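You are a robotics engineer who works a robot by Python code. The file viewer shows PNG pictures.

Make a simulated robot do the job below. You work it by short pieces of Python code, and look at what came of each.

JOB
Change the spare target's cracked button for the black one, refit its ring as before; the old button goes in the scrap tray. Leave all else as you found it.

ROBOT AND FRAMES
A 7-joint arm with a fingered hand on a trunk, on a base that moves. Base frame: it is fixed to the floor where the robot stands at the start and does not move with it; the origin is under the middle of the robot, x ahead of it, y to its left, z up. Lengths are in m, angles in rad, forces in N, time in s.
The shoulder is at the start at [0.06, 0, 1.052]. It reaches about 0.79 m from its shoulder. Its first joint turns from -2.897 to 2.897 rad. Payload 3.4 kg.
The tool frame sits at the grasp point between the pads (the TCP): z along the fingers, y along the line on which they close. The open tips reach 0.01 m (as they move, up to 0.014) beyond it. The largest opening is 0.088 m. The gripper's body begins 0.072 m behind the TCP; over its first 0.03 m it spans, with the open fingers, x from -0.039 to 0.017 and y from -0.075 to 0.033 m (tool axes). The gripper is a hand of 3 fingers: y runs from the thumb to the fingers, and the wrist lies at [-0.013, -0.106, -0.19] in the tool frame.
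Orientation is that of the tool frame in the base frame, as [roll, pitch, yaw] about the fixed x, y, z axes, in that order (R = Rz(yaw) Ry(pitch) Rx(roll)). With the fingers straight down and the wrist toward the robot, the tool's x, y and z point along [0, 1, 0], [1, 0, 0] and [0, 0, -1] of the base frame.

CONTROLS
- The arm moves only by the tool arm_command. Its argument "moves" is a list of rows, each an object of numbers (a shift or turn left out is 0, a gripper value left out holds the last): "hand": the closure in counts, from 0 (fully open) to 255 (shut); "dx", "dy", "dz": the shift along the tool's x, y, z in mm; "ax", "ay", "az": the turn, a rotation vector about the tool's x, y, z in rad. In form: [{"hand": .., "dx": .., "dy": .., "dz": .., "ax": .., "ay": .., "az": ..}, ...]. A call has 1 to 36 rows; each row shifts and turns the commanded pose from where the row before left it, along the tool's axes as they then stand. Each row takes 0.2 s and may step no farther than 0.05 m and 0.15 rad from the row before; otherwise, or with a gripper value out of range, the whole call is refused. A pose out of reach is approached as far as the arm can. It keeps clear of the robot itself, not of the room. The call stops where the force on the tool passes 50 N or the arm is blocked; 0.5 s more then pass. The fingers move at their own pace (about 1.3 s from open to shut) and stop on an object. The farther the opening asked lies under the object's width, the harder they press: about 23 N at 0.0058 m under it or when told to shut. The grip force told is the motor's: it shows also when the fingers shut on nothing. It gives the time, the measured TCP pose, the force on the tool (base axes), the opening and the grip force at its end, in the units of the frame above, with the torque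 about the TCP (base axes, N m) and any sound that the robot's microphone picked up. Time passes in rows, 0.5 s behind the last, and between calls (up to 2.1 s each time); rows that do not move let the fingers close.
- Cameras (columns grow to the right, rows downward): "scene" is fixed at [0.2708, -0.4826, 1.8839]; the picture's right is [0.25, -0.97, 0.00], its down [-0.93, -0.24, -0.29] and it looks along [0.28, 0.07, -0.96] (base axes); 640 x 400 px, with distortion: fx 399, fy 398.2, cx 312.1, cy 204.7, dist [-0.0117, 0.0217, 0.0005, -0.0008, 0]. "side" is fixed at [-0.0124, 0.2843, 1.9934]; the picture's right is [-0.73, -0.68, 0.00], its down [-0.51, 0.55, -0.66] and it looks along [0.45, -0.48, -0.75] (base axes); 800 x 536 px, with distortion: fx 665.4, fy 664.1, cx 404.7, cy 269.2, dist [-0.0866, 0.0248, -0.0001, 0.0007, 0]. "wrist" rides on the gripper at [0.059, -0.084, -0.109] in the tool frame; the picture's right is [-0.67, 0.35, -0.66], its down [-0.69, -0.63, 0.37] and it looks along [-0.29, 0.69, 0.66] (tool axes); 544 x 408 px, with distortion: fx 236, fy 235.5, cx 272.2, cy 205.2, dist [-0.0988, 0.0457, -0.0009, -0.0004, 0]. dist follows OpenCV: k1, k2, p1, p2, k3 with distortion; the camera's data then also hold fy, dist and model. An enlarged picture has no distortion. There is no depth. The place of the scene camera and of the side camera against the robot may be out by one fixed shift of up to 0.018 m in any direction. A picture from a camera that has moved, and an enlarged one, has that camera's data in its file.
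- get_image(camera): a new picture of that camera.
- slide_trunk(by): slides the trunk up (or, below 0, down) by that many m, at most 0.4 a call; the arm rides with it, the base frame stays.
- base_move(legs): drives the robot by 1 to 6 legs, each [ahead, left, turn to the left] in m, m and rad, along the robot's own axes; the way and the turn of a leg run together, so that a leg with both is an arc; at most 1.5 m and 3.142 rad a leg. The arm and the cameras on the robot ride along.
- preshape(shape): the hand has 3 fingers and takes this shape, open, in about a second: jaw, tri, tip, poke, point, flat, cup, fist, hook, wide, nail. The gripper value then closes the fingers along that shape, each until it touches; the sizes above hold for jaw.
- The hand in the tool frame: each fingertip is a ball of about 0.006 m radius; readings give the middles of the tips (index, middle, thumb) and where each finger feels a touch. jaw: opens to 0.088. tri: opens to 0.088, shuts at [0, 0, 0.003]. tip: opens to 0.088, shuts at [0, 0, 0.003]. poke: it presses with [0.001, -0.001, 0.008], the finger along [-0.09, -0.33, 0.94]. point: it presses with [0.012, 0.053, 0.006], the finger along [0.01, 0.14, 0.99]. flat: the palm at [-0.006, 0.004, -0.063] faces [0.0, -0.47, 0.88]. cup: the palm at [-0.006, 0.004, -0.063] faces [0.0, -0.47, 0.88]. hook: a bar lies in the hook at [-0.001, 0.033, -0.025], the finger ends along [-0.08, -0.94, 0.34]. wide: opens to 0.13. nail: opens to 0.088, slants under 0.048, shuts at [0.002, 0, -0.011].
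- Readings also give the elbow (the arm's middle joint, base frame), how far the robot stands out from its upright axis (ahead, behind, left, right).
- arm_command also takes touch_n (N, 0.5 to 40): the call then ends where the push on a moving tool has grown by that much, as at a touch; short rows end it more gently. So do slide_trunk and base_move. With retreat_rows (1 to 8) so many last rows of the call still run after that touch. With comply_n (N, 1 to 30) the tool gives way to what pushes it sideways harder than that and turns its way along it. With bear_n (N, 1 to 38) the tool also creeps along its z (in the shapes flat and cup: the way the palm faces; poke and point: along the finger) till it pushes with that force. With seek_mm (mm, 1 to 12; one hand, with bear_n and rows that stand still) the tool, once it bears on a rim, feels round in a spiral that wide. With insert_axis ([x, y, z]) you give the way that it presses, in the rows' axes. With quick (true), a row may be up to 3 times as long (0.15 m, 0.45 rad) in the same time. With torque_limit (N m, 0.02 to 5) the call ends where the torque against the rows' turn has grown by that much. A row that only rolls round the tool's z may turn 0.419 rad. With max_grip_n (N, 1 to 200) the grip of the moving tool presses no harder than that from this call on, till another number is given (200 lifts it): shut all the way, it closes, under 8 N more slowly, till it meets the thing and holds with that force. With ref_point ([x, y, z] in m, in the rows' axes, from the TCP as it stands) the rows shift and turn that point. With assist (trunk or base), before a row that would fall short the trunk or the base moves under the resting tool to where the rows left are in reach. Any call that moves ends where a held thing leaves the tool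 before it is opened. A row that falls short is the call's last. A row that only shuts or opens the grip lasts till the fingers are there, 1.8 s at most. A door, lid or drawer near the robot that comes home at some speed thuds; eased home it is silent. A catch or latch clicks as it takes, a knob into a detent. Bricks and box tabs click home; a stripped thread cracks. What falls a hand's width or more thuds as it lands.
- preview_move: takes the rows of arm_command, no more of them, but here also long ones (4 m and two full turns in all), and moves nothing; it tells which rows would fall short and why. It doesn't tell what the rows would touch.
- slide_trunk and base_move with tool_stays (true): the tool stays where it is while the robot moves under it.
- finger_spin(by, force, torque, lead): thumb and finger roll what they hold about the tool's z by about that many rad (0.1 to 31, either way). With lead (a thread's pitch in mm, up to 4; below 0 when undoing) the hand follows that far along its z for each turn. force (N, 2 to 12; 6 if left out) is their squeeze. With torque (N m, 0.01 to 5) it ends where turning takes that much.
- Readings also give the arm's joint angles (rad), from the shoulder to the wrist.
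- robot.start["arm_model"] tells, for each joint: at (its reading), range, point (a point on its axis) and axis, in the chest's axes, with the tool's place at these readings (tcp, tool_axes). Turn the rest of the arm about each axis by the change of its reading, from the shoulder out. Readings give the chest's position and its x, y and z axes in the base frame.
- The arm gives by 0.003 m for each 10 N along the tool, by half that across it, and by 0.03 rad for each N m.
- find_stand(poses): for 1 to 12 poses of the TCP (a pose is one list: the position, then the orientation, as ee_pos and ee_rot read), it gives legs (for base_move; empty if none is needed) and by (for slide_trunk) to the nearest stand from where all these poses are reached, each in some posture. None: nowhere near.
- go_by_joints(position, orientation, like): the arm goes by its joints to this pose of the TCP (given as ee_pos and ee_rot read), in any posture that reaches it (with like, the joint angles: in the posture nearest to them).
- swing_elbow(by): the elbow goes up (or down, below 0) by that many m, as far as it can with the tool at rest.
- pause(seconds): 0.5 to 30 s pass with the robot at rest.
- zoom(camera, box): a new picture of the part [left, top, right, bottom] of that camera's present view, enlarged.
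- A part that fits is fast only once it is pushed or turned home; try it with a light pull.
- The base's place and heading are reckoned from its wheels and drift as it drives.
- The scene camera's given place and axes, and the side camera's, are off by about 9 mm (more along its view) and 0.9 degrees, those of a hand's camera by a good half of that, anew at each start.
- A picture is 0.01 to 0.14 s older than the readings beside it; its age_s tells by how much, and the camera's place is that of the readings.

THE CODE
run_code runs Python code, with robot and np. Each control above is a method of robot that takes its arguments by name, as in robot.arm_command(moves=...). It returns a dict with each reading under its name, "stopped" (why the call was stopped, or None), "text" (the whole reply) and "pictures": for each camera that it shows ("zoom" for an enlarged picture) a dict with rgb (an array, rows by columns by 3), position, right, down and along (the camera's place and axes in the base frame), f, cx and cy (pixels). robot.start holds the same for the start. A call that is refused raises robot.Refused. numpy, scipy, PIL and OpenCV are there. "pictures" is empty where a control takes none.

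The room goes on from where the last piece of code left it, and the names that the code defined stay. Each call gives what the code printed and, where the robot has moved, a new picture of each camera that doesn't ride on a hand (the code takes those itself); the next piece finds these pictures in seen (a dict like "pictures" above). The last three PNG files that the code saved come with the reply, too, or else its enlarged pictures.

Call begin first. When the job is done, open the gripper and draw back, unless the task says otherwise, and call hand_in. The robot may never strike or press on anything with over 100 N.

Request:
begin()

```text
The code runs in /workdir/runs/start0.
clock: 0.0
ee_pos: [0.1381, -0.3322, 1.0774]
ee_rot: [-3.142, 0.001, 1.571]
force: [0.0, -0.3, 0.5]
torque: [-0.02, -0.03, 0.01]
grip_width: 0.0876
finger_force: 0.1
shape: jaw
fingertips: [[0.0051, 0.0497, 0.0025], [-0.0079, 0.0504, 0.0032], [-0.0001, -0.0505, 0.0009]]
joint angles: [1.211, 0.012, -0.442, 1.813, 0.658, 1.419, -1.791]
elbow: [0.0549, -0.0365, 1.3131]
trunk travel left (down, up): [-0.525, 0.065]
robot x, y, heading: [-0.0008, 0.0006, -0.002]
stands out: [0.245, 0.245, 0.237, 0.387]
chest position: [-0.001, -0.0004, 1.0511]
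chest axes: [[1.0, 0.0, 0.0009], [0.0, 1.0, 0.0], [-0.0009, 0.0, 1.0]]
at 0 s; pictures: scene, side
```

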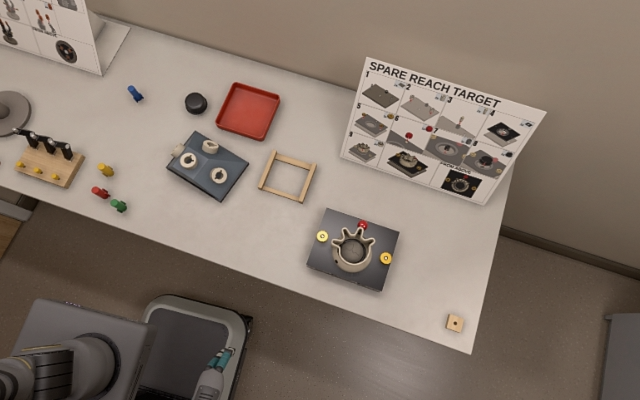

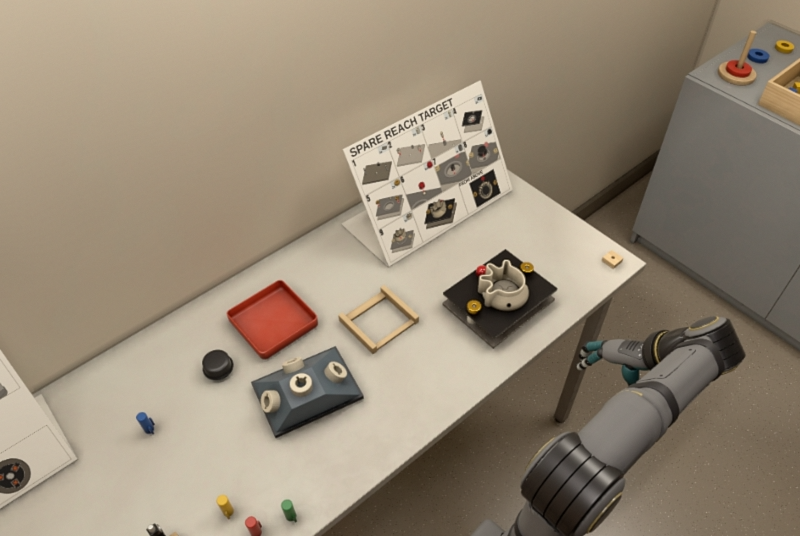

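```python
from PIL import Image
def save(p,name):
    Image.fromarray(p['rgb']).save(name)
print(robot.start.keys())
print(robot.start['arm_model'])
r=robot.zoom(camera='scene',box=[335,50,550,210]); save(r['pictures']['zoom'],'z1.png'); print(r['text'])
r=robot.zoom(camera='scene',box=[295,200,410,300]); save(r['pictures']['zoom'],'z2.png')
r=robot.zoom(camera='side',box=[435,240,565,350]); save(r['pictures']['zoom'],'z3.png')
```

```text
dict_keys(['stopped', 'text', 'clock', 'ee_pos', 'ee_rot', 'force', 'torque', 'grip_width', 'finger_force', 'shape', 'fingertips', 'joint angles', 'elbow', 'trunk travel left (down, up)', 'robot x, y, heading', 'stands out', 'chest position', 'chest axes', 'pictures', 'arm_model'])
{'at': [1.21178, 0.01257, -0.44192, 1.81322, 0.65729, 1.41878, -1.79123], 'range': [[-2.86234, 2.86234], [-1.46608, 2.05949], [-2.56563, 2.56563], [0.03491, 2.56563], [-2.86234, 2.86234], [-2.00713, 2.00713], [-3.00197, 3.00197]], 'point': [[0.0608, 0.0, -0.1532], [0.061, -0.0001, 0.0003], [0.0614, -0.001, 0.0784], [0.0595, -0.0372, 0.2603], [0.0509, -0.1417, 0.2685], [0.0336, -0.3454, 0.2154], [0.0757, -0.3454, 0.1595]], 'axis': [[-0.0009, 0.0, -1.0], [0.9363, 0.3513, -0.0008], [0.0053, -0.0118, 0.9999], [0.9965, -0.0828, -0.0063], [-0.0817, -0.9645, -0.251], [0.7799, -0.2187, 0.5864], [0.601, 0.0001, -0.7992]], 'slides': [False, False, False, False, False, False, False], 'tcp': [0.1393, -0.3327, 0.0255], 'tool_axes': [[-0.0001, 1.0, 0.0001], [1.0, 0.0001, -0.001], [-0.001, 0.0001, -1.0]]}
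2.47 times; it has an f, cx and cy of its own
at 0 s; pictures: z1.png, z2.png, z3.png
```

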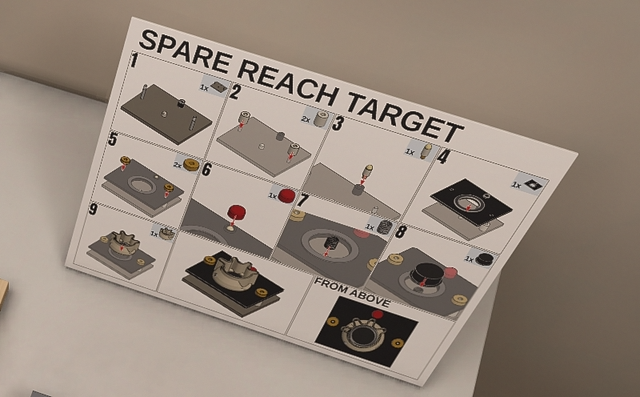

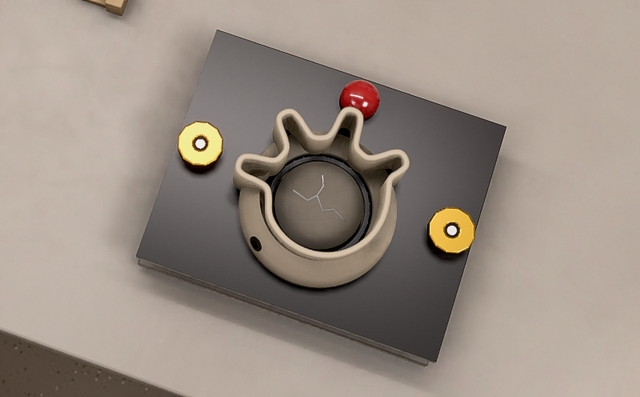

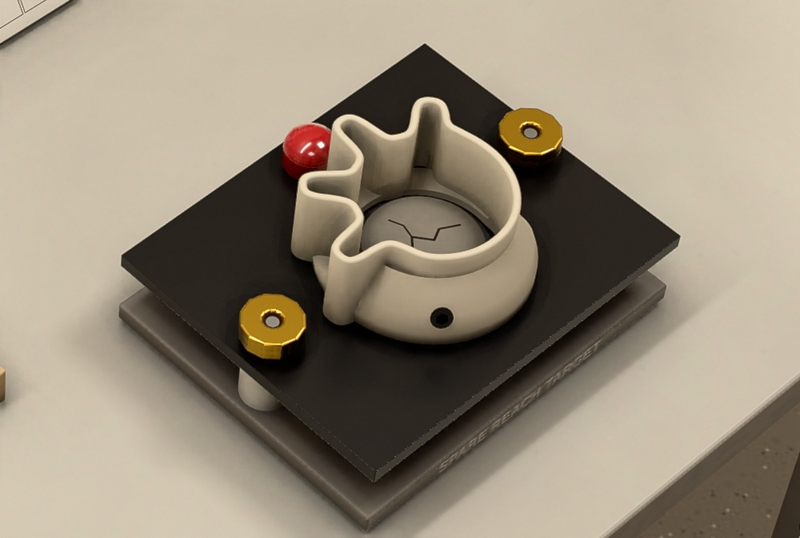

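```python
r=robot.zoom(camera='scene',box=[420,120,520,205]); save(r['pictures']['zoom'],'z1.png'); print(r['text'])
r=robot.zoom(camera='scene',box=[340,110,440,190]); save(r['pictures']['zoom'],'z2.png')
r=robot.zoom(camera='scene',box=[350,65,530,150]); save(r['pictures']['zoom'],'z3.png')
```

```text
4.65 times; it has an f, cx and cy of its own
at 0 s; pictures: z1.png, z2.png, z3.png
```

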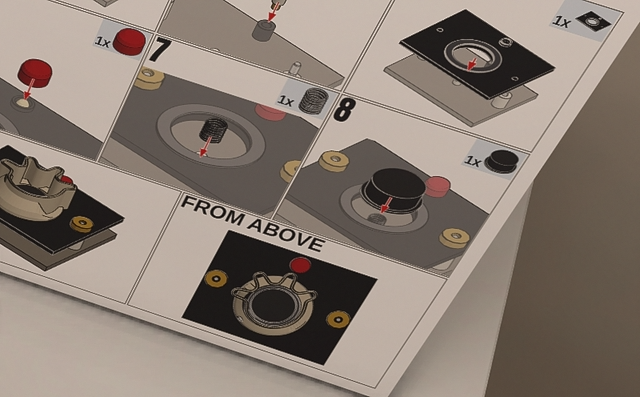

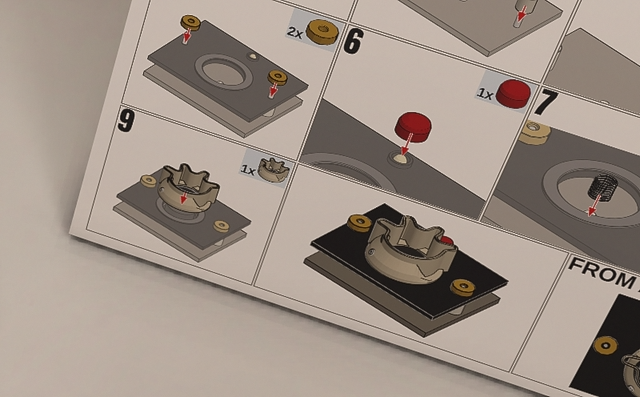

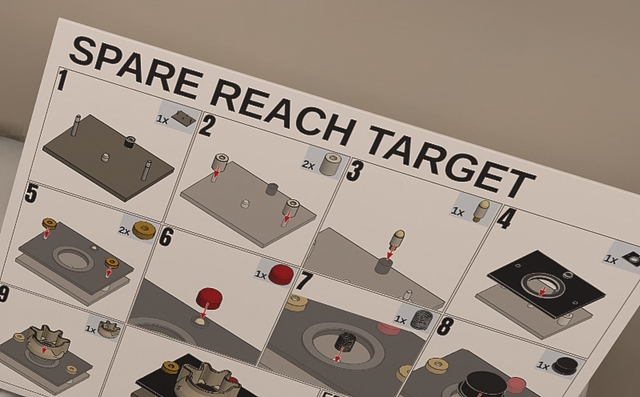

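```python
r=robot.zoom(camera='side',box=[410,125,520,235]); save(r['pictures']['zoom'],'z1.png'); print(r['text'])
r=robot.zoom(camera='side',box=[180,270,330,400]); save(r['pictures']['zoom'],'z2.png')
r=robot.zoom(camera='scene',box=[160,70,330,215]); save(r['pictures']['zoom'],'z3.png')
```

```text
4.84 times; it has an f, cx and cy of its own
at 0 s; pictures: z1.png, z2.png, z3.png
```

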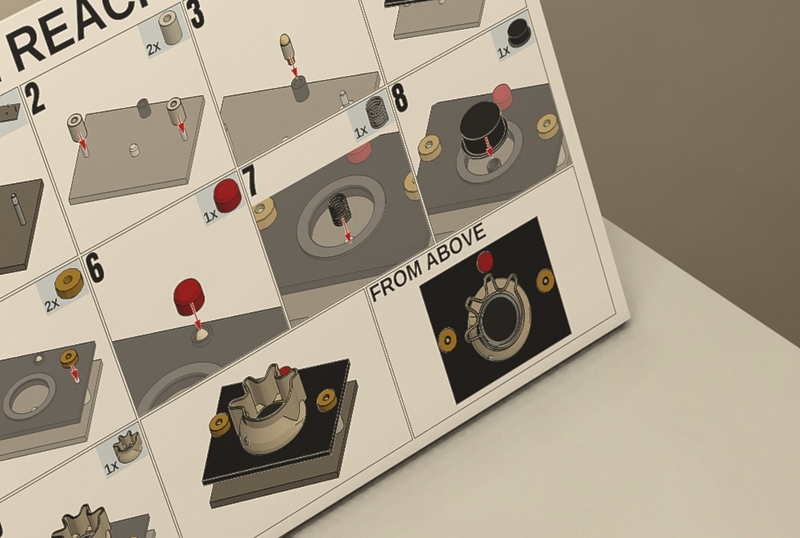

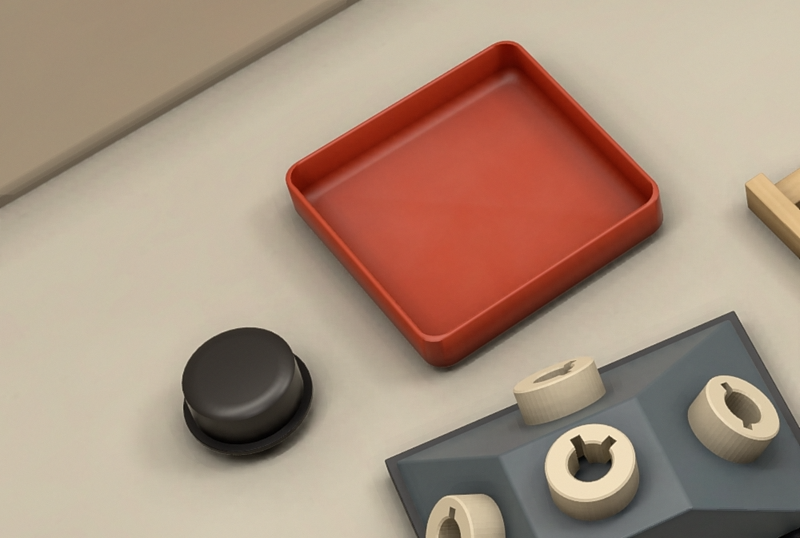

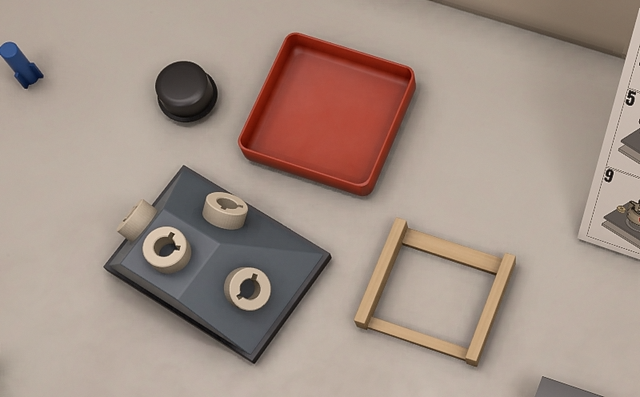

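```python
import cv2
from scipy.spatial.transform import Rotation as Rot
np.set_printoptions(precision=4,suppress=True)
def ray(p,u,v):
    if 'dist' in p and p['dist'] is not None:
        K=np.array([[p['f'],0,p['cx']],[0,p.get('fy',p['f']),p['cy']],[0,0,1.]])
        x,y=cv2.undistortPoints(np.array([[[u,v]]],float),K,np.array(p['dist'],float))[0,0]
    else:
        x=(u-p['cx'])/p['f']; y=(v-p['cy'])/p.get('fy',p['f'])
    d=x*np.array(p['right'])+y*np.array(p['down'])+np.array(p['along'])
    return np.array(p['position'],float),d/np.linalg.norm(d)
def tri(rays):
    A=np.zeros((3,3));b=np.zeros(3)
    for o,d in rays:
        M=np.eye(3)-np.outer(d,d);A+=M;b+=M@o
    X=np.linalg.solve(A,b)
    return X,[float(np.linalg.norm(np.cross(X-o,d))) for o,d in rays]
def onz(p,u,v,z):
    o,d=ray(p,u,v); return o+d*(z-o[2])/d[2]
def proj(p,X):
    X=np.atleast_2d(X)-np.array(p['position'])
    c=np.c_[X@np.array(p['right']),X@np.array(p['down']),X@np.array(p['along'])]
    K=np.array([[p['f'],0,p['cx']],[0,p.get('fy',p['f']),p['cy']],[0,0,1.]])
    d=np.array(p['dist'],float) if p.get('dist') is not None else np.zeros(5)
    return cv2.projectPoints(c,np.zeros(3),np.zeros(3),K,d)[0][:,0]
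A0=robot.zoom(camera='scene',box=[295,200,410,300])['pictures']['zoom']
B0=robot.zoom(camera='side',box=[435,240,565,350])['pictures']['zoom']
B1=robot.zoom(camera='side',box=[180,270,330,400])['pictures']['zoom']
A1=robot.zoom(camera='scene',box=[160,70,330,215])['pictures']['zoom']
print({k:v for k,v in A0.items() if k!='rgb'})
print({k:v for k,v in robot.start['pictures']['scene'].items() if k!='rgb'})
for n,a,b in [('nutL',(200,144),(273,322)),('nutR',(452,230),(531,132)),('crack',(317,195),(412,237)),('plFL',(137,257),(374,473)),('plFR',(436,361),(680,236)),('plBR',(506,127),(425,44)),('plBL',(218,30),(122,256)),('lobe1',(238,165),(338,256)),('lobe4',(406,156),(429,99)),('hole',(256,244),(441,317))]:
    print(n,tri([ray(A0,*a),ray(B0,*b)]))
for n,a,b in [('btn',(182,84),(240,372)),('trayFL',(240,150),(432,341)),('trayFR',(370,188),(659,190)),('trayBR',(414,69),(510,42)),('trayBL',(291,34),(288,175))]:
    print(n,tri([ray(A1,*a),ray(B1,*b)]))
S0=robot.start['pictures']
print('table corner',tri([ray(S0['scene'],471,353),ray(S0['side'],646,264)]))
```

```text
{'position': array([ 0.2708, -0.4826,  1.8839]), 'right': array([ 0.2499, -0.9683,  0.    ]), 'down': array([-0.9256, -0.2388, -0.2937]), 'along': array([ 0.2844,  0.0734, -0.9559]), 'f': 1578.3, 'cx': 159.7, 'cy': 18.7, 'age_s': 0.045}
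{'position': array([ 0.2708, -0.4826,  1.8839]), 'right': array([ 0.2499, -0.9683,  0.    ]), 'down': array([-0.9256, -0.2388, -0.2937]), 'along': array([ 0.2844,  0.0734, -0.9559]), 'f': 399.0, 'cx': 312.1, 'cy': 204.7, 'fy': 398.2, 'dist': array([-0.0117,  0.0217,  0.0005, -0.0008,  0.    ]), 'model': 'radial', 'age_s': 0.045}
nutL (array([ 0.4861, -0.4545,  0.8776]), [0.008175340196847883, 0.008175340196847899])
nutR (array([ 0.4719, -0.6251,  0.8739]), [0.00901849474743999, 0.00901849474743979])
crack (array([ 0.4723, -0.5359,  0.8758]), [0.008641079676787749, 0.008641079676787561])
plFL (array([ 0.4088, -0.4322,  0.8591]), [0.006777969231620982, 0.006777969231621057])
plFR (array([ 0.3912, -0.6344,  0.8555]), [0.008473047732162925, 0.008473047732162774])
plBR (array([ 0.5501, -0.6483,  0.8596]), [0.010093780744625094, 0.010093780744625148])
plBL (array([ 0.5674, -0.4469,  0.8636]), [0.009091845749716955, 0.009091845749716925])
lobe1 (array([ 0.4734, -0.4814,  0.9088]), [0.006843842829813333, 0.006843842829813514])
lobe4 (array([ 0.5036, -0.5831,  0.9071]), [0.009028344488149445, 0.009028344488149188])
hole (array([ 0.432 , -0.5048,  0.8805]), [0.00755354742419623, 0.007553547424196275])
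btn (array([0.7878, 0.0032, 0.8625]), [0.008237871665070375, 0.00823787166507067])
trayFL (array([ 0.7358, -0.0766,  0.853 ]), [0.005741257894026383, 0.0057412578940264705])
trayFR (array([ 0.7282, -0.2211,  0.8482]), [0.007257770394611453, 0.007257770394611602])
trayBR (array([ 0.8656, -0.2305,  0.8569]), [0.012335945277475821, 0.012335945277475722])
trayBL (array([ 0.8755, -0.0896,  0.859 ]), [0.009948397114318443, 0.009948397114318459])
table corner (array([ 0.3005, -0.9   ,  0.789 ]), [0.011056916041953824, 0.011056916041953729])
at 0 s; pictures: 012_zoom.png, 013_zoom.png, 014_zoom.png
```

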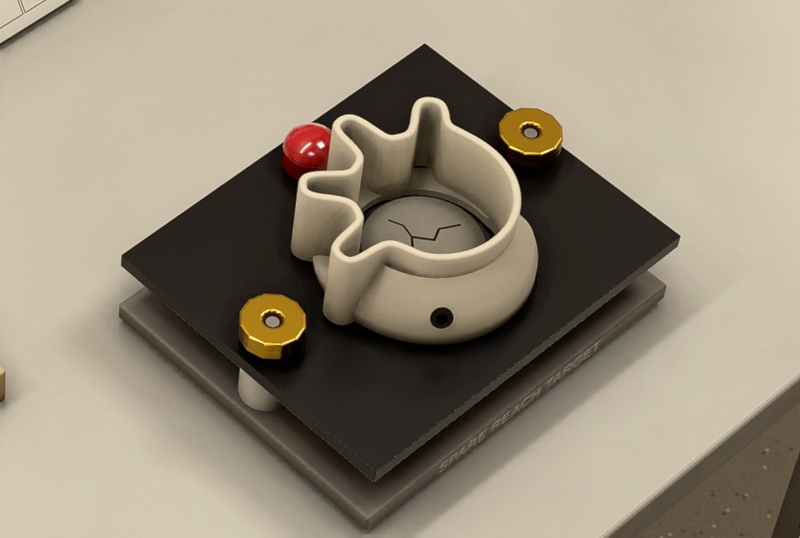

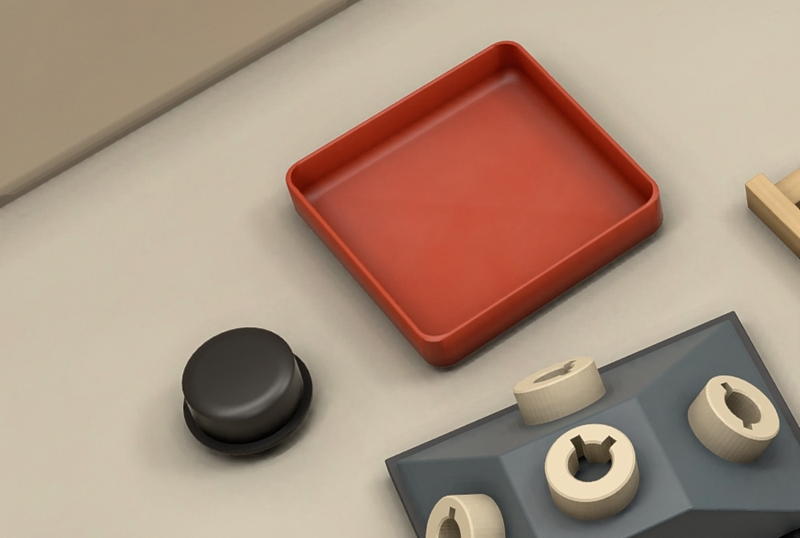

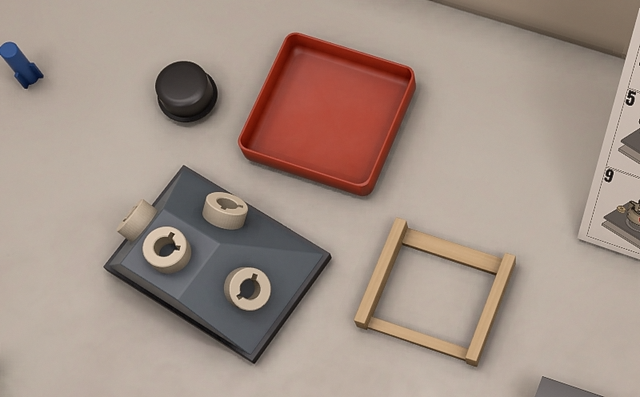

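```python
state={'r':robot.start}
def Rof(r): return Rot.from_euler('xyz',r['ee_rot']).as_matrix()
def Rdown(yaw=0.0):
    # yaw: direction of tool y (thumb->fingers) in the base frame
    return Rot.from_euler('z',yaw).as_matrix()@np.array([[0,1,0],[1,0,0],[0,0,-1.]])
def show(r):
    print('pos',np.array(r['ee_pos']),'rot',np.array(r['ee_rot']),'F',r['force'],'T',r['torque'],'w',r['grip_width'],'ff',r['finger_force'],'stop',r['stopped'])
def rows_to(p0,R0,p1,R1,step=0.04,astep=0.12,hand=None,n=None):
    p0=np.array(p0,float);p1=np.array(p1,float)
    rv=Rot.from_matrix(R0.T@R1).as_rotvec()
    if n is None: n=max(1,int(np.ceil(max(np.linalg.norm(p1-p0)/step,np.linalg.norm(rv)/astep))))
    rows=[];R=R0.copy()
    for i in range(n):
        d=R.T@(p1-p0)/n*1000
        row=dict(dx=float(d[0]),dy=float(d[1]),dz=float(d[2]),ax=float(rv[0]/n),ay=float(rv[1]/n),az=float(rv[2]/n))
        if hand is not None: row['hand']=hand
        rows.append(row); R=R@Rot.from_rotvec(rv/n).as_matrix()
    return rows
def cmd(rows,**k):
    r=robot.arm_command(moves=rows,**k); state['r']=r; return r
def goto(p,R=None,step=0.04,astep=0.12,hand=None,quiet=False,**k):
    r=state['r']; R0=Rof(r)
    if R is None: R=R0
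    rows=rows_to(r['ee_pos'],R0,p,R,step,astep,hand)
    for i in range(0,len(rows),36):
        r=cmd(rows[i:i+36],**k)
        if r['stopped']: break
    if not quiet: show(r)
    return r
def prev(p,R):
    r=state['r']
    return robot.preview_move(moves=rows_to(r['ee_pos'],Rof(r),p,R))['text']
def wrist(name=None):
    r=robot.get_image(camera='wrist'); p=r['pictures']['wrist']
    if name: save(p,name)
    return p
print(prev([0.45,-0.52,1.06],Rdown(0)))
print(prev([0.47,-0.54,0.89],Rdown(0)))
r=goto([0.45,-0.52,1.06],Rdown(0))
print(r['text'])
W1=wrist('w1.png')
print({k:v for k,v in W1.items() if k!='rgb'})
```

```text
would fall short: row 8, 9, 10 (row 8: the arm is stretched; short by 0.005 m and 0.0 rad; no clear posture reaches the last pose from here; it does with the base 0.0 m ahead and -0.2 to the left; with assist the robot looks for a place from which the rows are in reach)
fingertips at the last pose, as now bent (base frame): [[0.499, -0.516, 1.057], [0.5, -0.53, 1.056], [0.4, -0.521, 1.058]]
would fall short: row 10, 11 (row 10: the arm is stretched; short by 0.037 m and 0.0 rad; no clear posture reaches the last pose from here; it does with the base 0.0 m ahead and -0.2 to the left; with assist the robot looks for a place from which the rows are in reach)
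fingertips at the last pose, as now bent (base frame): [[0.52, -0.535, 0.887], [0.521, -0.549, 0.886], [0.421, -0.54, 0.888]]
pos [ 0.3824 -0.4801  1.0627] rot [-3.142 -0.001  1.571] F [0.8, 0.3, 0.5] T [0.03, 0.0, 0.0] w 0.0877 ff 0.0 stop None
clock: 2.3
ee_pos: [0.3824, -0.4801, 1.0627]
ee_rot: [-3.142, -0.001, 1.571]
force: [0.8, 0.3, 0.5]
torque: [0.03, 0.0, 0.0]
grip_width: 0.0877
finger_force: 0.0
shape: jaw
fingertips: [[0.0051, 0.0497, 0.0025], [-0.0079, 0.0504, 0.0032], [-0.0001, -0.0505, 0.0009]]
joint angles: [1.119, 1.061, -0.227, 0.284, 0.796, 1.534, -1.124]
elbow: [0.1586, -0.2205, 1.1471]
out of reach, approached as far as the arm can: row 8 (row 8: the arm is stretched; short by 0.005 m and 0.0 rad)
joints allow a turn about the tool's z of: [0.0, 0.0]
trunk travel left (down, up): [-0.525, 0.065]
robot x, y, heading: [-0.0008, 0.0006, -0.002]
stands out: [0.447, 0.245, 0.236, 0.54]
chest position: [-0.0008, -0.0006, 1.0501]
chest axes: [[1.0, 0.0, 0.0005], [0.0, 1.0, 0.0005], [-0.0005, -0.0005, 1.0]]
{'position': array([ 0.2995, -0.4208,  1.1729]), 'right': array([ 0.3483, -0.6697,  0.6558]), 'down': array([-0.629 , -0.6857, -0.3663]), 'along': array([ 0.695 , -0.2849, -0.6602]), 'f': 236.0, 'cx': 272.2, 'cy': 205.2, 'fy': 235.5, 'dist': array([-0.0988,  0.0457, -0.0009, -0.0004,  0.    ]), 'model': 'radial', 'age_s': 0.026}
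at 2 s; pictures: scene, side, w1.png
```

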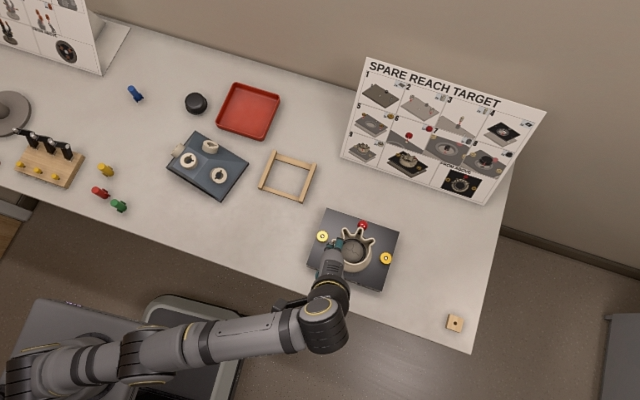

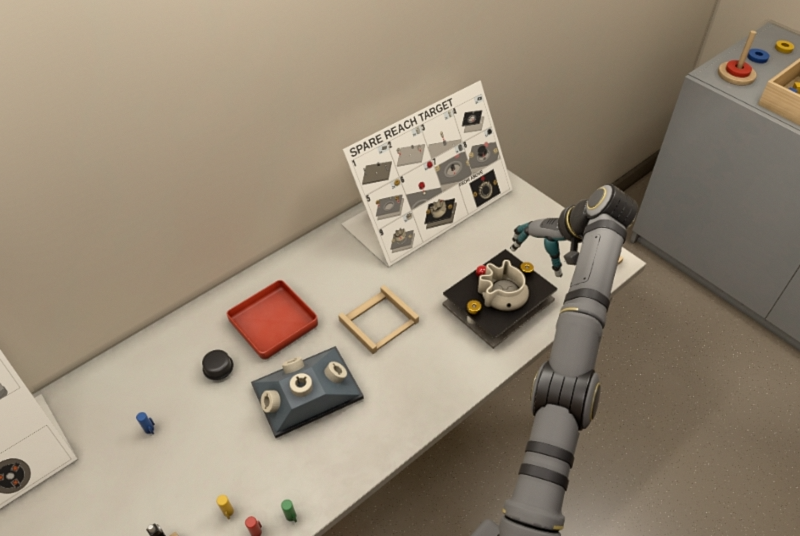

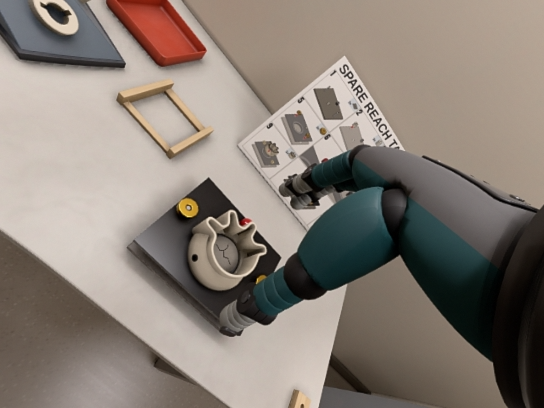

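```python
for uv in [(471,353),(40,200),(250,277),(515,160),(130,25)]:
    print(uv,onz(S0['scene'],*uv,0.825))
for uv in [(646,264),(320,534),(512,173)]:
    print(uv,onz(S0['side'],*uv,0.825))
def pose(p,R): return [float(x) for x in p]+[float(x) for x in Rot.from_matrix(R).as_euler('xyz')]
print(robot.find_stand(poses=[pose([0.47,-0.54,0.88],Rdown(0)),pose([0.47,-0.54,1.0],Rdown(0))])['text'])
print(robot.find_stand(poses=[pose([0.79,0,0.84],Rdown(0)),pose([0.79,0,0.95],Rdown(0)),pose([0.79,-0.16,0.85],Rdown(0))])['text'])
print(robot.find_stand(poses=[pose([0.47,-0.54,0.88],Rdown(0)),pose([0.47,-0.54,1.0],Rdown(0)),pose([0.79,0,0.84],Rdown(0)),pose([0.79,0,0.95],Rdown(0)),pose([0.79,-0.16,0.85],Rdown(0))])['text'])
r=robot.zoom(camera='wrist',box=[150,170,310,320]); save(r['pictures']['zoom'],'z1.png')
r=robot.zoom(camera='scene',box=[0,250,280,400]); save(r['pictures']['zoom'],'z2.png')
```

```text
(471, 353) [ 0.3095 -0.8824  0.825 ]
(40, 200) [0.4101 0.3358 0.825 ]
(250, 277) [ 0.3521 -0.293   0.825 ]
(515, 160) [ 0.8631 -0.9342  0.825 ]
(130, 25) [1.0279 0.3192 0.825 ]
(646, 264) [ 0.2813 -0.8691  0.825 ]
(320, 534) [0.3748 0.0879 0.825 ]
(512, 173) [ 0.7142 -0.9139  0.825 ]
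legs: [[0.15, -0.15, 0.0]]
by: 0.0
legs: [[0.3, 0.0, 0.0]]
by: -0.2
legs: [[0.375, -0.225, 0.0]]
by: -0.2
at 2 s; pictures: scene, side, z1.png, z2.png
```

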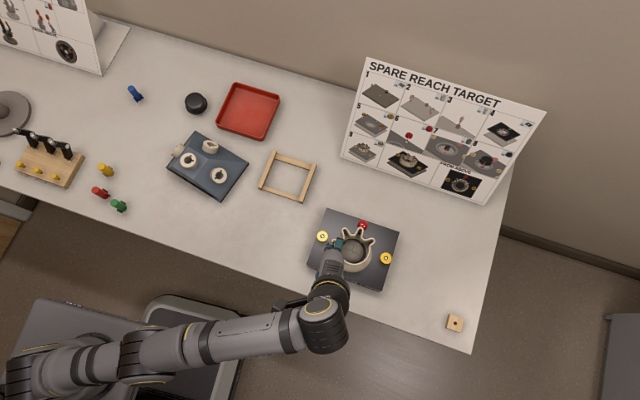

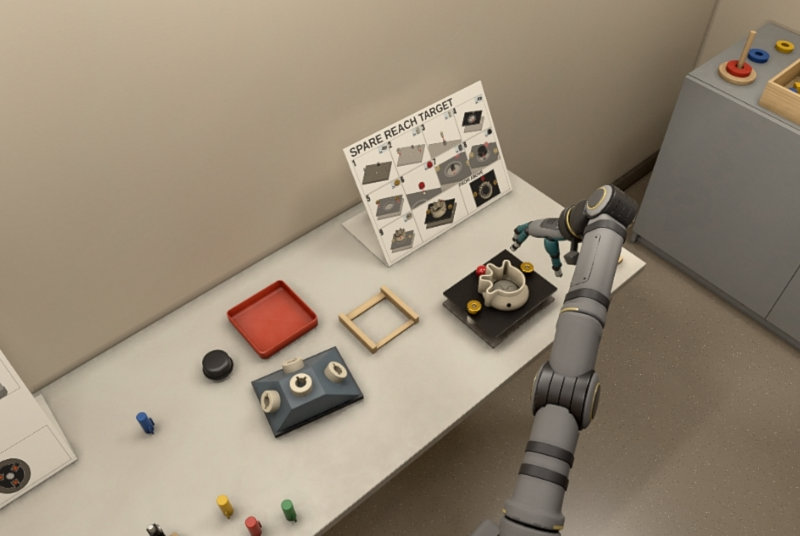

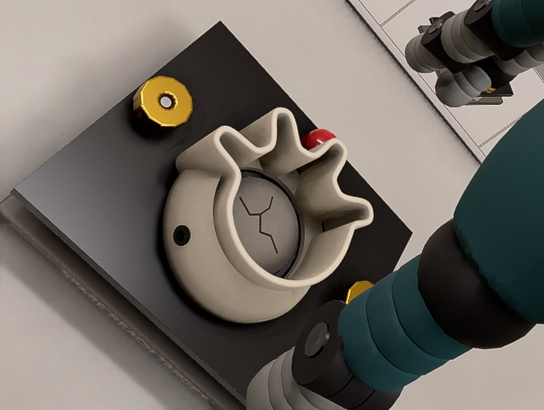

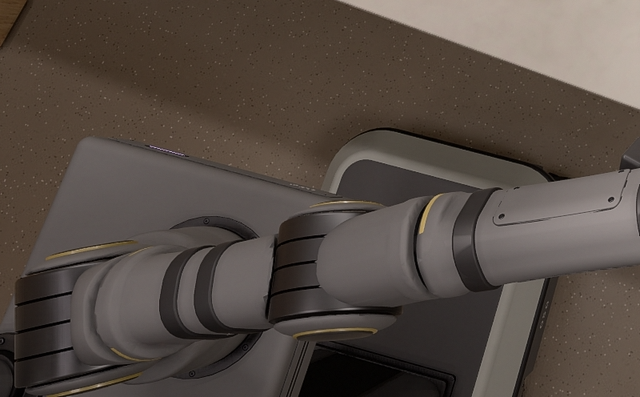

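```python
print(tri([ray(S0['scene'],156,324),ray(S0['side'],488,520)]))
for z in [0.75,0.8,0.85,0.9]:
    print(z,onz(S0['scene'],156,324,z),onz(S0['scene'],35,299,z),onz(S0['side'],488,520,z))
r=robot.zoom(camera='side',box=[400,400,640,536]); save(r['pictures']['zoom'],'z1.png')
print(tri([ray(S0['scene'],471,353),ray(W1,330,370)]))
for n,a,b,c in [('nutL',(200,144),(273,322),(188,208)),('crack',(317,195),(412,237),(223,249)),('plFL',(137,257),(374,473),(128,247)),('plBL',(218,30),(122,256),(208,178))]:
    print(n,tri([ray(A0,*a),ray(B0,*b),ray(W1,*c)]),tri([ray(A0,*a),ray(W1,*c)]),tri([ray(B0,*b),ray(W1,*c)]))
```

```text
(array([ 0.1758, -0.1149,  0.869 ]), [0.007192489265654254, 0.00719248926565423])
0.75 [ 0.1722 -0.0691  0.75  ] [0.1519 0.2785 0.75  ] [ 0.1881 -0.1596  0.75  ]
0.8 [ 0.1766 -0.0873  0.8   ] [0.1572 0.2449 0.8   ] [ 0.1801 -0.1417  0.8   ]
0.85 [ 0.1809 -0.1055  0.85  ] [0.1624 0.2113 0.85  ] [ 0.172  -0.1239  0.85  ]
0.9 [ 0.1853 -0.1238  0.9   ] [0.1677 0.1778 0.9   ] [ 0.1639 -0.106   0.9   ]
(array([ 0.3685, -0.8337,  0.8748]), [0.0672185269461653, 0.0672185269461654])
nutL (array([ 0.4828, -0.4472,  0.8834]), [0.01097229261834478, 0.008971493962690813, 0.010135175037771229]) (array([ 0.5029, -0.4453,  0.8439]), [0.005886226465036333, 0.005886226465036347]) (array([ 0.4647, -0.4359,  0.9075]), [0.00013188002886794283, 0.00013188002886775467])
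crack (array([ 0.4717, -0.5276,  0.8778]), [0.010136218007830744, 0.012064275032635128, 0.013335040290375563]) (array([ 0.4922, -0.5311,  0.8358]), [0.0052901025654422925, 0.005290102565442425]) (array([ 0.4403, -0.497 ,  0.9306]), [6.941534341736495e-05, 6.941534341757125e-05])
plFL (array([ 0.4035, -0.4257,  0.8654]), [0.011818997328128744, 0.005374917715113981, 0.010852724691661016]) (array([ 0.432 , -0.4203,  0.7477]), [0.004188954582271808, 0.0041889545822717126]) (array([ 0.3915, -0.4176,  0.8843]), [0.0012789166453413485, 0.0012789166453416009])
plBL (array([ 0.5637, -0.4398,  0.8667]), [0.012296432057036953, 0.009619109660869896, 0.01158856480818668]) (array([ 0.5874, -0.4365,  0.8303]), [0.006587266655211494, 0.006587266655211504]) (array([ 0.5424, -0.4295,  0.8886]), [0.002594399525579011, 0.002594399525579153])
at 2 s; pictures: z1.png
```

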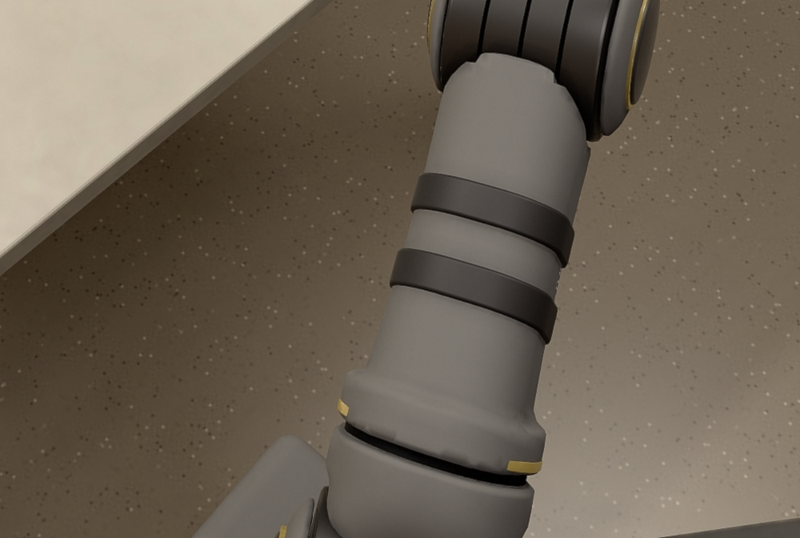

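```python
r=goto([0.28,-0.36,1.07],Rdown(0))
r=robot.base_move(legs=[[0.12,-0.17,0.0]]); state['r']=r
print(r['text'])
```

```text
pos [ 0.2795 -0.3597  1.0687] rot [3.14  0.003 1.572] F [0.2, -0.3, 0.3] T [-0.02, 0.01, 0.0] w 0.0877 ff 0.1 stop None
clock: 5.9
ee_pos: [0.3989, -0.5283, 1.0691]
ee_rot: [3.141, 0.0, 1.57]
force: [0.3, 0.8, 0.3]
torque: [0.02, -0.02, 0.01]
grip_width: 0.0877
finger_force: 0.0
shape: jaw
fingertips: [[0.0051, 0.0497, 0.0025], [-0.0079, 0.0504, 0.0032], [-0.0001, -0.0505, 0.0009]]
joint angles: [0.969, 0.188, -0.342, 1.641, 0.735, 1.225, -1.524]
elbow: [0.2154, -0.2435, 1.3025]
trunk travel left (down, up): [-0.525, 0.065]
robot x, y, heading: [0.1218, -0.1686, 0.001]
stands out: [0.344, 0.261, 0.264, 0.409]
chest position: [0.1189, -0.1679, 1.0522]
chest axes: [[1.0, 0.0004, 0.0006], [-0.0004, 1.0, 0.0002], [-0.0006, -0.0002, 1.0]]
at 6 s; pictures: scene, side
```

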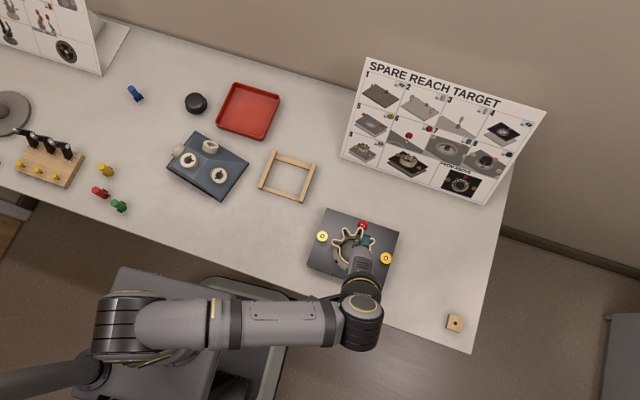

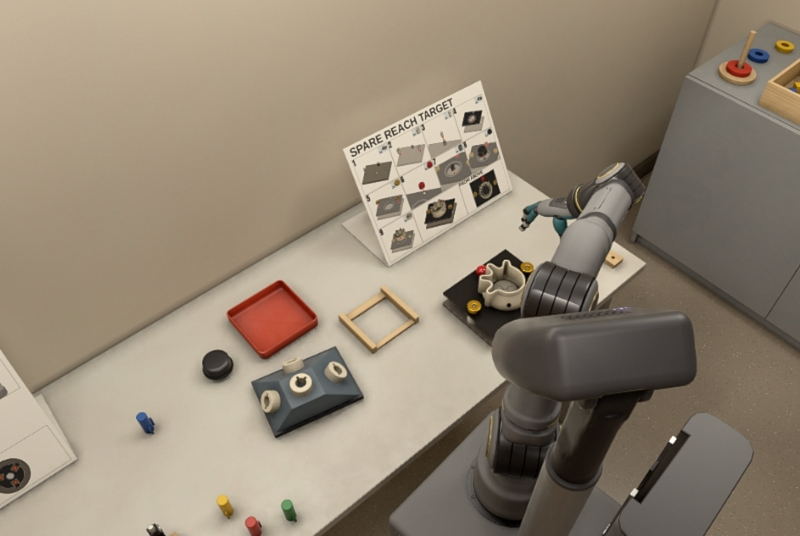

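```python
def tool_cam(p,r):
    R=Rof(r); return R.T@(np.array(p['position'])-np.array(r['ee_pos'])), R.T@np.c_[p['right'],p['down'],p['along']]
rr=robot.get_image(camera='wrist'); pc,Rc=tool_cam(rr['pictures']['wrist'],state['r']); print(pc,Rc)
def viewpose(X,R,dist,uv=(190,225)):
    d=np.array([(uv[0]-272.2)/236,(uv[1]-205.2)/235.5,1]);d/=np.linalg.norm(d)
    return np.array(X)-R@(pc+Rc@d*dist)
views={}
def snap(key,box=None):
    p=wrist(); r=state['r']
    v=dict(full=p,pos=np.array(r['ee_pos']),R=Rof(r))
    if box is not None:
        v['zoom']=robot.zoom(camera='wrist',box=[int(b) for b in box])['pictures']['zoom']
    views[key]=v; return v
C=np.array([0.475,-0.535,0.88])
for y in [0.3,-0.5,-1.3]:
    P=viewpose(C,Rdown(y),0.29); print(y,P,prev(P,Rdown(y)))
```

```text
[ 0.0592 -0.0819 -0.1097] [[-0.6683 -0.6871 -0.285 ]
 [ 0.3493 -0.6283  0.6952]
 [-0.6567  0.3651  0.6598]]
0.3 [ 0.426  -0.5807  1.0212] every row is in reach
fingertips at the last pose, as now bent (base frame): [[0.473, -0.562, 1.02], [0.478, -0.575, 1.019], [0.379, -0.596, 1.021]]
-0.5 [ 0.4081 -0.5317  1.0212] every row is in reach
fingertips at the last pose, as now bent (base frame): [[0.455, -0.551, 1.02], [0.449, -0.564, 1.019], [0.365, -0.508, 1.021]]
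-1.3 [ 0.4307 -0.4847  1.0212] every row is in reach
fingertips at the last pose, as now bent (base frame): [[0.45, -0.531, 1.019], [0.437, -0.535, 1.018], [0.418, -0.437, 1.02]]
at 6 s; pictures: scene, side
```

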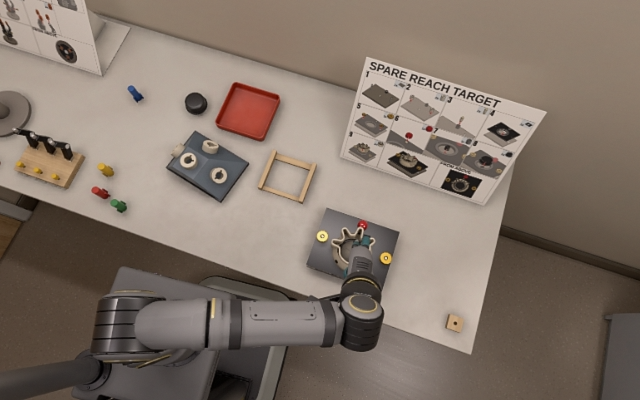

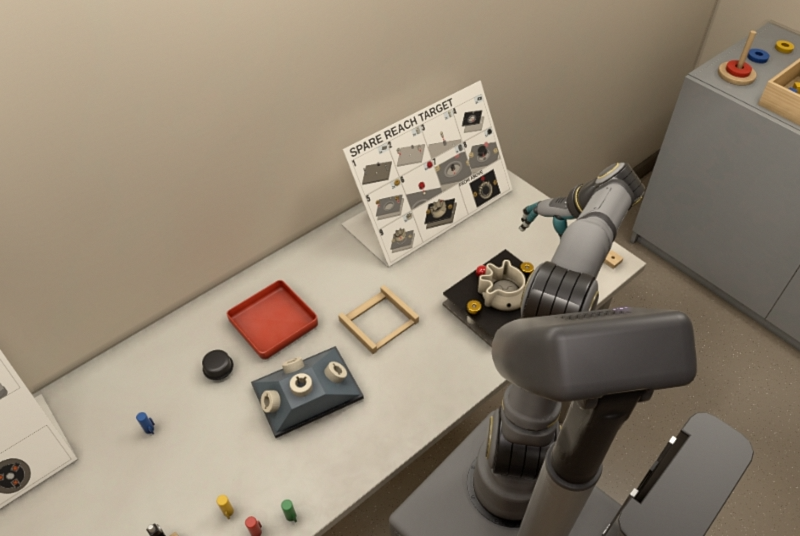

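```python
for k,y in [('a',0.3),('b',-0.5),('c',-1.3)]:
    P=viewpose(C,Rdown(y),0.27,(180,235)); r=goto(P,Rdown(y))
    v=snap(k,[60,140,310,335]); save(v['zoom'],f'v{k}.png')
    print(tool_cam(v['full'],r)[0], r['joint angles'])
```

```text
pos [ 0.4504 -0.5764  1.0108] rot [-3.141  0.005  1.874] F [0.0, 0.6, 0.1] T [0.02, 0.0, 0.02] w 0.0877 ff 0.0 stop None
[ 0.0582 -0.0837 -0.1113] [1.03, 0.606, -0.265, 1.239, 0.813, 1.377, -1.744]
pos [ 0.4257 -0.5447  1.0116] rot [-3.141 -0.004  1.069] F [-0.1, 0.8, -0.3] T [0.0, -0.01, -0.02] w 0.0877 ff 0.0 stop None
[ 0.0604 -0.0829 -0.109 ] [0.799, 0.161, -0.386, 1.868, 0.71, 0.717, -1.112]
pos [ 0.4341 -0.5074  1.012 ] rot [-3.142  0.     0.27 ] F [0.0, -0.5, 0.2] T [0.0, 0.0, -0.01] w 0.0877 ff 0.0 stop None
[ 0.0608 -0.0848 -0.1092] [0.515, -0.019, -0.321, 2.065, -0.541, 0.567, 0.848]
at 12 s; pictures: scene, side, va.png, vb.png, vc.png
```

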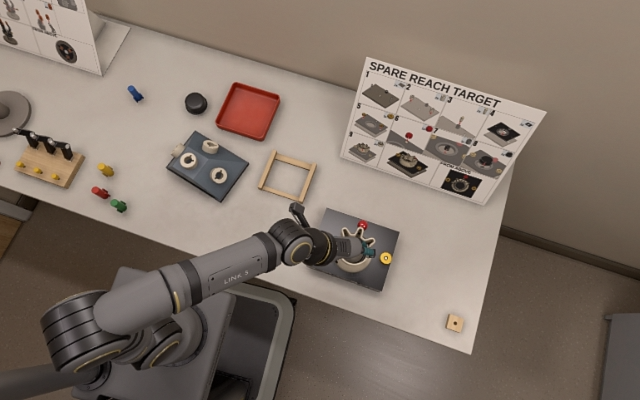

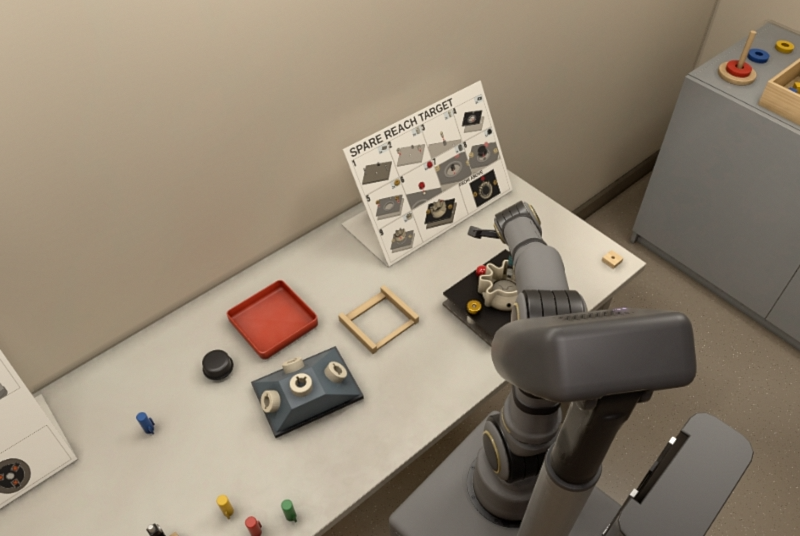

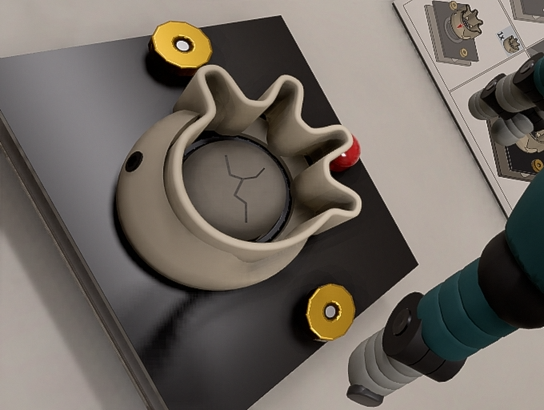

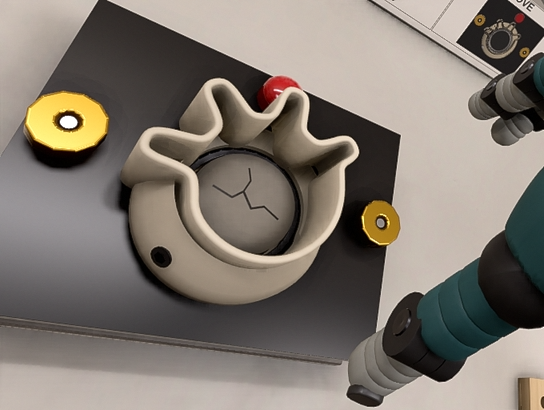

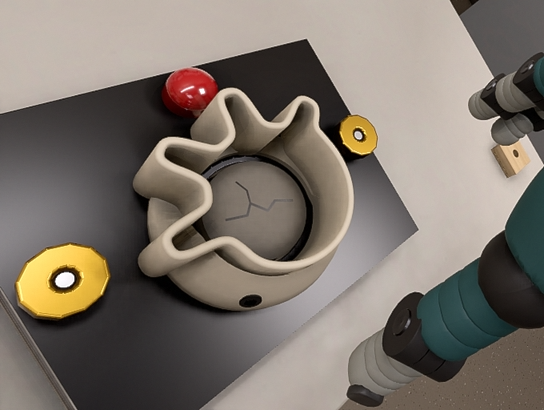

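```python
for k,y,d in [('d',-2.0,0.27)]:
    P=viewpose(C,Rdown(y),d,(180,235)); print(prev(P,Rdown(y))); r=goto(P,Rdown(y))
    v=snap(k,[60,140,310,335]); save(v['zoom'],f'v{k}.png')
    print(tool_cam(v['full'],r)[0], r['joint angles'])
def big(p,name,s=2,box=None,marks=None):
    im=p['rgb'].copy()
    x0,y0=0,0
    if box is not None:
        x0,y0,x1,y1=box; im=im[y0:y1,x0:x1]
    im=cv2.resize(im,None,fx=s,fy=s,interpolation=cv2.INTER_CUBIC)
    if marks is not None:
        for m,c in marks:
            for u,v in np.atleast_2d(m):
                cv2.circle(im,(int(round(((u-x0+0.5)*s-0.5)*16)),int(round(((v-y0+0.5)*s-0.5)*16))),20,c,-1,cv2.LINE_AA,4)
    Image.fromarray(im).save(name); return im
```

```text
every row is in reach
fingertips at the last pose, as now bent (base frame): [[0.446, -0.533, 1.007], [0.433, -0.528, 1.006], [0.483, -0.441, 1.008]]
pos [ 0.4625 -0.4852  1.0097] rot [-3.141 -0.003 -0.425] F [0.4, 0.0, -0.6] T [-0.01, -0.01, 0.03] w 0.0877 ff 0.1 stop None
[ 0.0596 -0.0843 -0.1109] [0.38, 0.208, -0.243, 1.806, -0.667, 1.098, 1.684]
at 13 s; pictures: scene, side, vd.png
```

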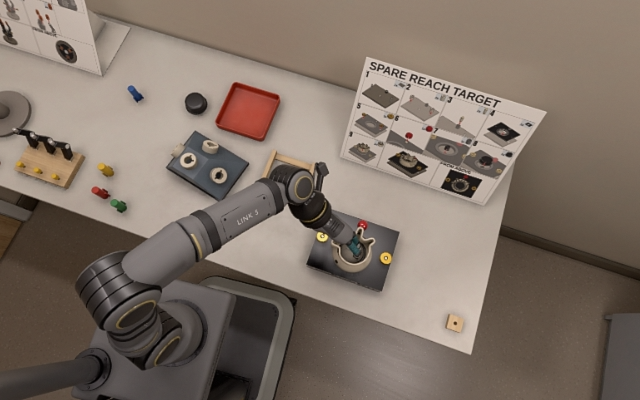

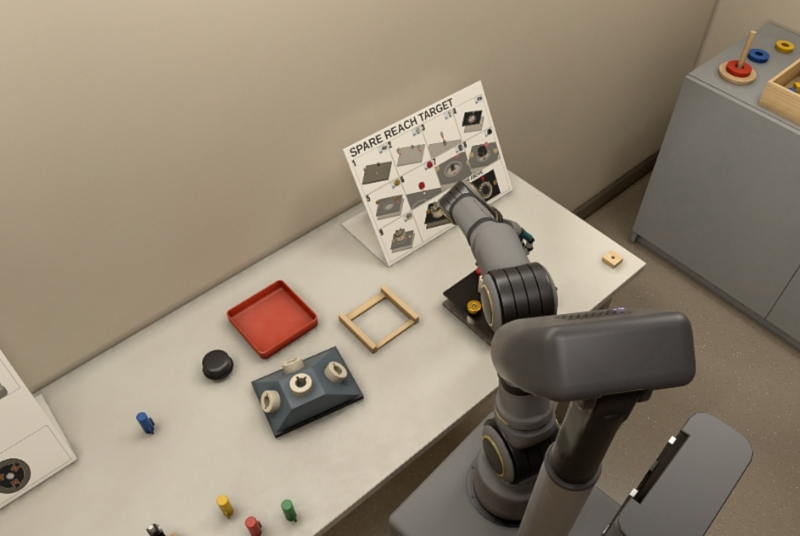

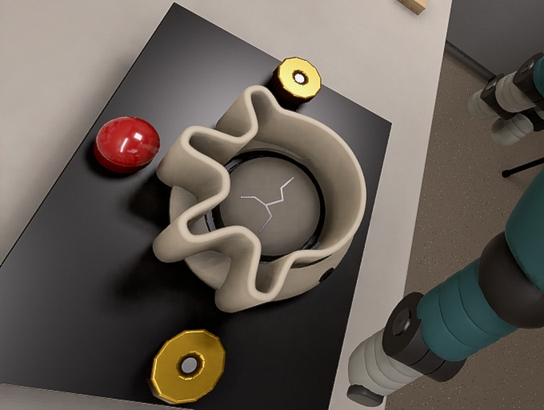

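```python
from scipy.optimize import least_squares
obs={'a':dict(nutL=(182,45),nutR=(330,312),j=(241.5,179),e1=(226,155),e2=(264,169),e3=(246,222),hole=(134,161),BL=(281,15),BR=(418,265)),
'b':dict(nutL=(67.5,122),nutR=(380.5,223),j=(244,192),e1=(213,186),e2=(250,168),e3=(278,218),hole=(161,257),BR=(400,135)),
'c':dict(nutL=(64,279.5),nutR=(358.5,135),j=(250,204),e1=(226,220),e2=(236,181),e3=(293,200),hole=(250,301),BR=(306,39),FR=(418,230)),
'd':dict(nutL=(188,365),nutR=(299,78),j=(267,204),e1=(261,232),e2=(241,197),e3=(293,178),BR=(175,2),FR=(391,124))}
def corr(p,x):
    Rw=np.c_[p['right'],p['down'],p['along']]
    q=dict(p); q['position']=np.array(p['position'])+Rw@x[:3]
    R2=Rw@Rot.from_rotvec(x[3:6]).as_matrix()
    q['right'],q['down'],q['along']=R2[:,0],R2[:,1],R2[:,2]; return q
def bundle(obs,sig=(0.004,0.008),extra=None):
    names=sorted({n for o in obs.values() for n in o if sum(n in oo for oo in obs.values())>1})
    X0=[tri([ray(views[k]['zoom'],*o[n]) for k,o in obs.items() if n in o])[0] for n in names]
    def res(x):
        out=list(x[:3]/sig[0])+list(x[3:6]/sig[1])
        for k,o in obs.items():
            q=corr(views[k]['zoom'],x)
            for n,uv in o.items():
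                if n in names:
                    i=names.index(n); out+=list(proj(q,x[6+3*i:9+3*i])[0]-uv)
        if extra: out+=list(extra(x))
        return np.array(out)
    x0=np.r_[np.zeros(6),np.ravel(X0)]
    s=least_squares(res,x0,x_scale=0.001)
    print('rms before',np.sqrt(np.mean(res(x0)[6:]**2)),'after',np.sqrt(np.mean(s.fun[6:]**2)),'mount',s.x[:6])
    cov=np.linalg.inv(s.jac.T@s.jac); print('sd',np.sqrt(np.diag(cov))[:9])
    return s.x[:6],{n:s.x[6+3*i:9+3*i] for i,n in enumerate(names)},dict(zip(names,X0))
mx,pts,p0=bundle(obs)
for n in pts: print(n,pts[n],p0[n])
big(views['b']['full'],'w1.png',2)
```

```text
rms before 5.376674917056221 after 1.394381358590198 mount [ 0.0072  0.0004 -0.0048  0.0019  0.0114 -0.0005]
sd [0.0032 0.0026 0.0039 0.0063 0.0059 0.006  0.0025 0.0034 0.0099]
BR [ 0.5482 -0.6326  0.8706] [ 0.5536 -0.6319  0.8563]
FR [ 0.3953 -0.6152  0.8748] [ 0.3986 -0.6192  0.8586]
e1 [ 0.4719 -0.51    0.8853] [ 0.4751 -0.5078  0.8725]
e2 [ 0.4861 -0.5258  0.8846] [ 0.4897 -0.5237  0.8716]
e3 [ 0.4616 -0.5455  0.8846] [ 0.465  -0.5437  0.8714]
hole [ 0.4337 -0.4955  0.8874] [ 0.4357 -0.4915  0.875 ]
j [ 0.4722 -0.5252  0.8847] [ 0.4756 -0.5231  0.8718]
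nutL [ 0.4867 -0.4466  0.884 ] [ 0.4898 -0.4434  0.8714]
nutR [ 0.4722 -0.6114  0.8834] [ 0.4762 -0.6107  0.8695]
at 13 s; pictures: w1.png
```

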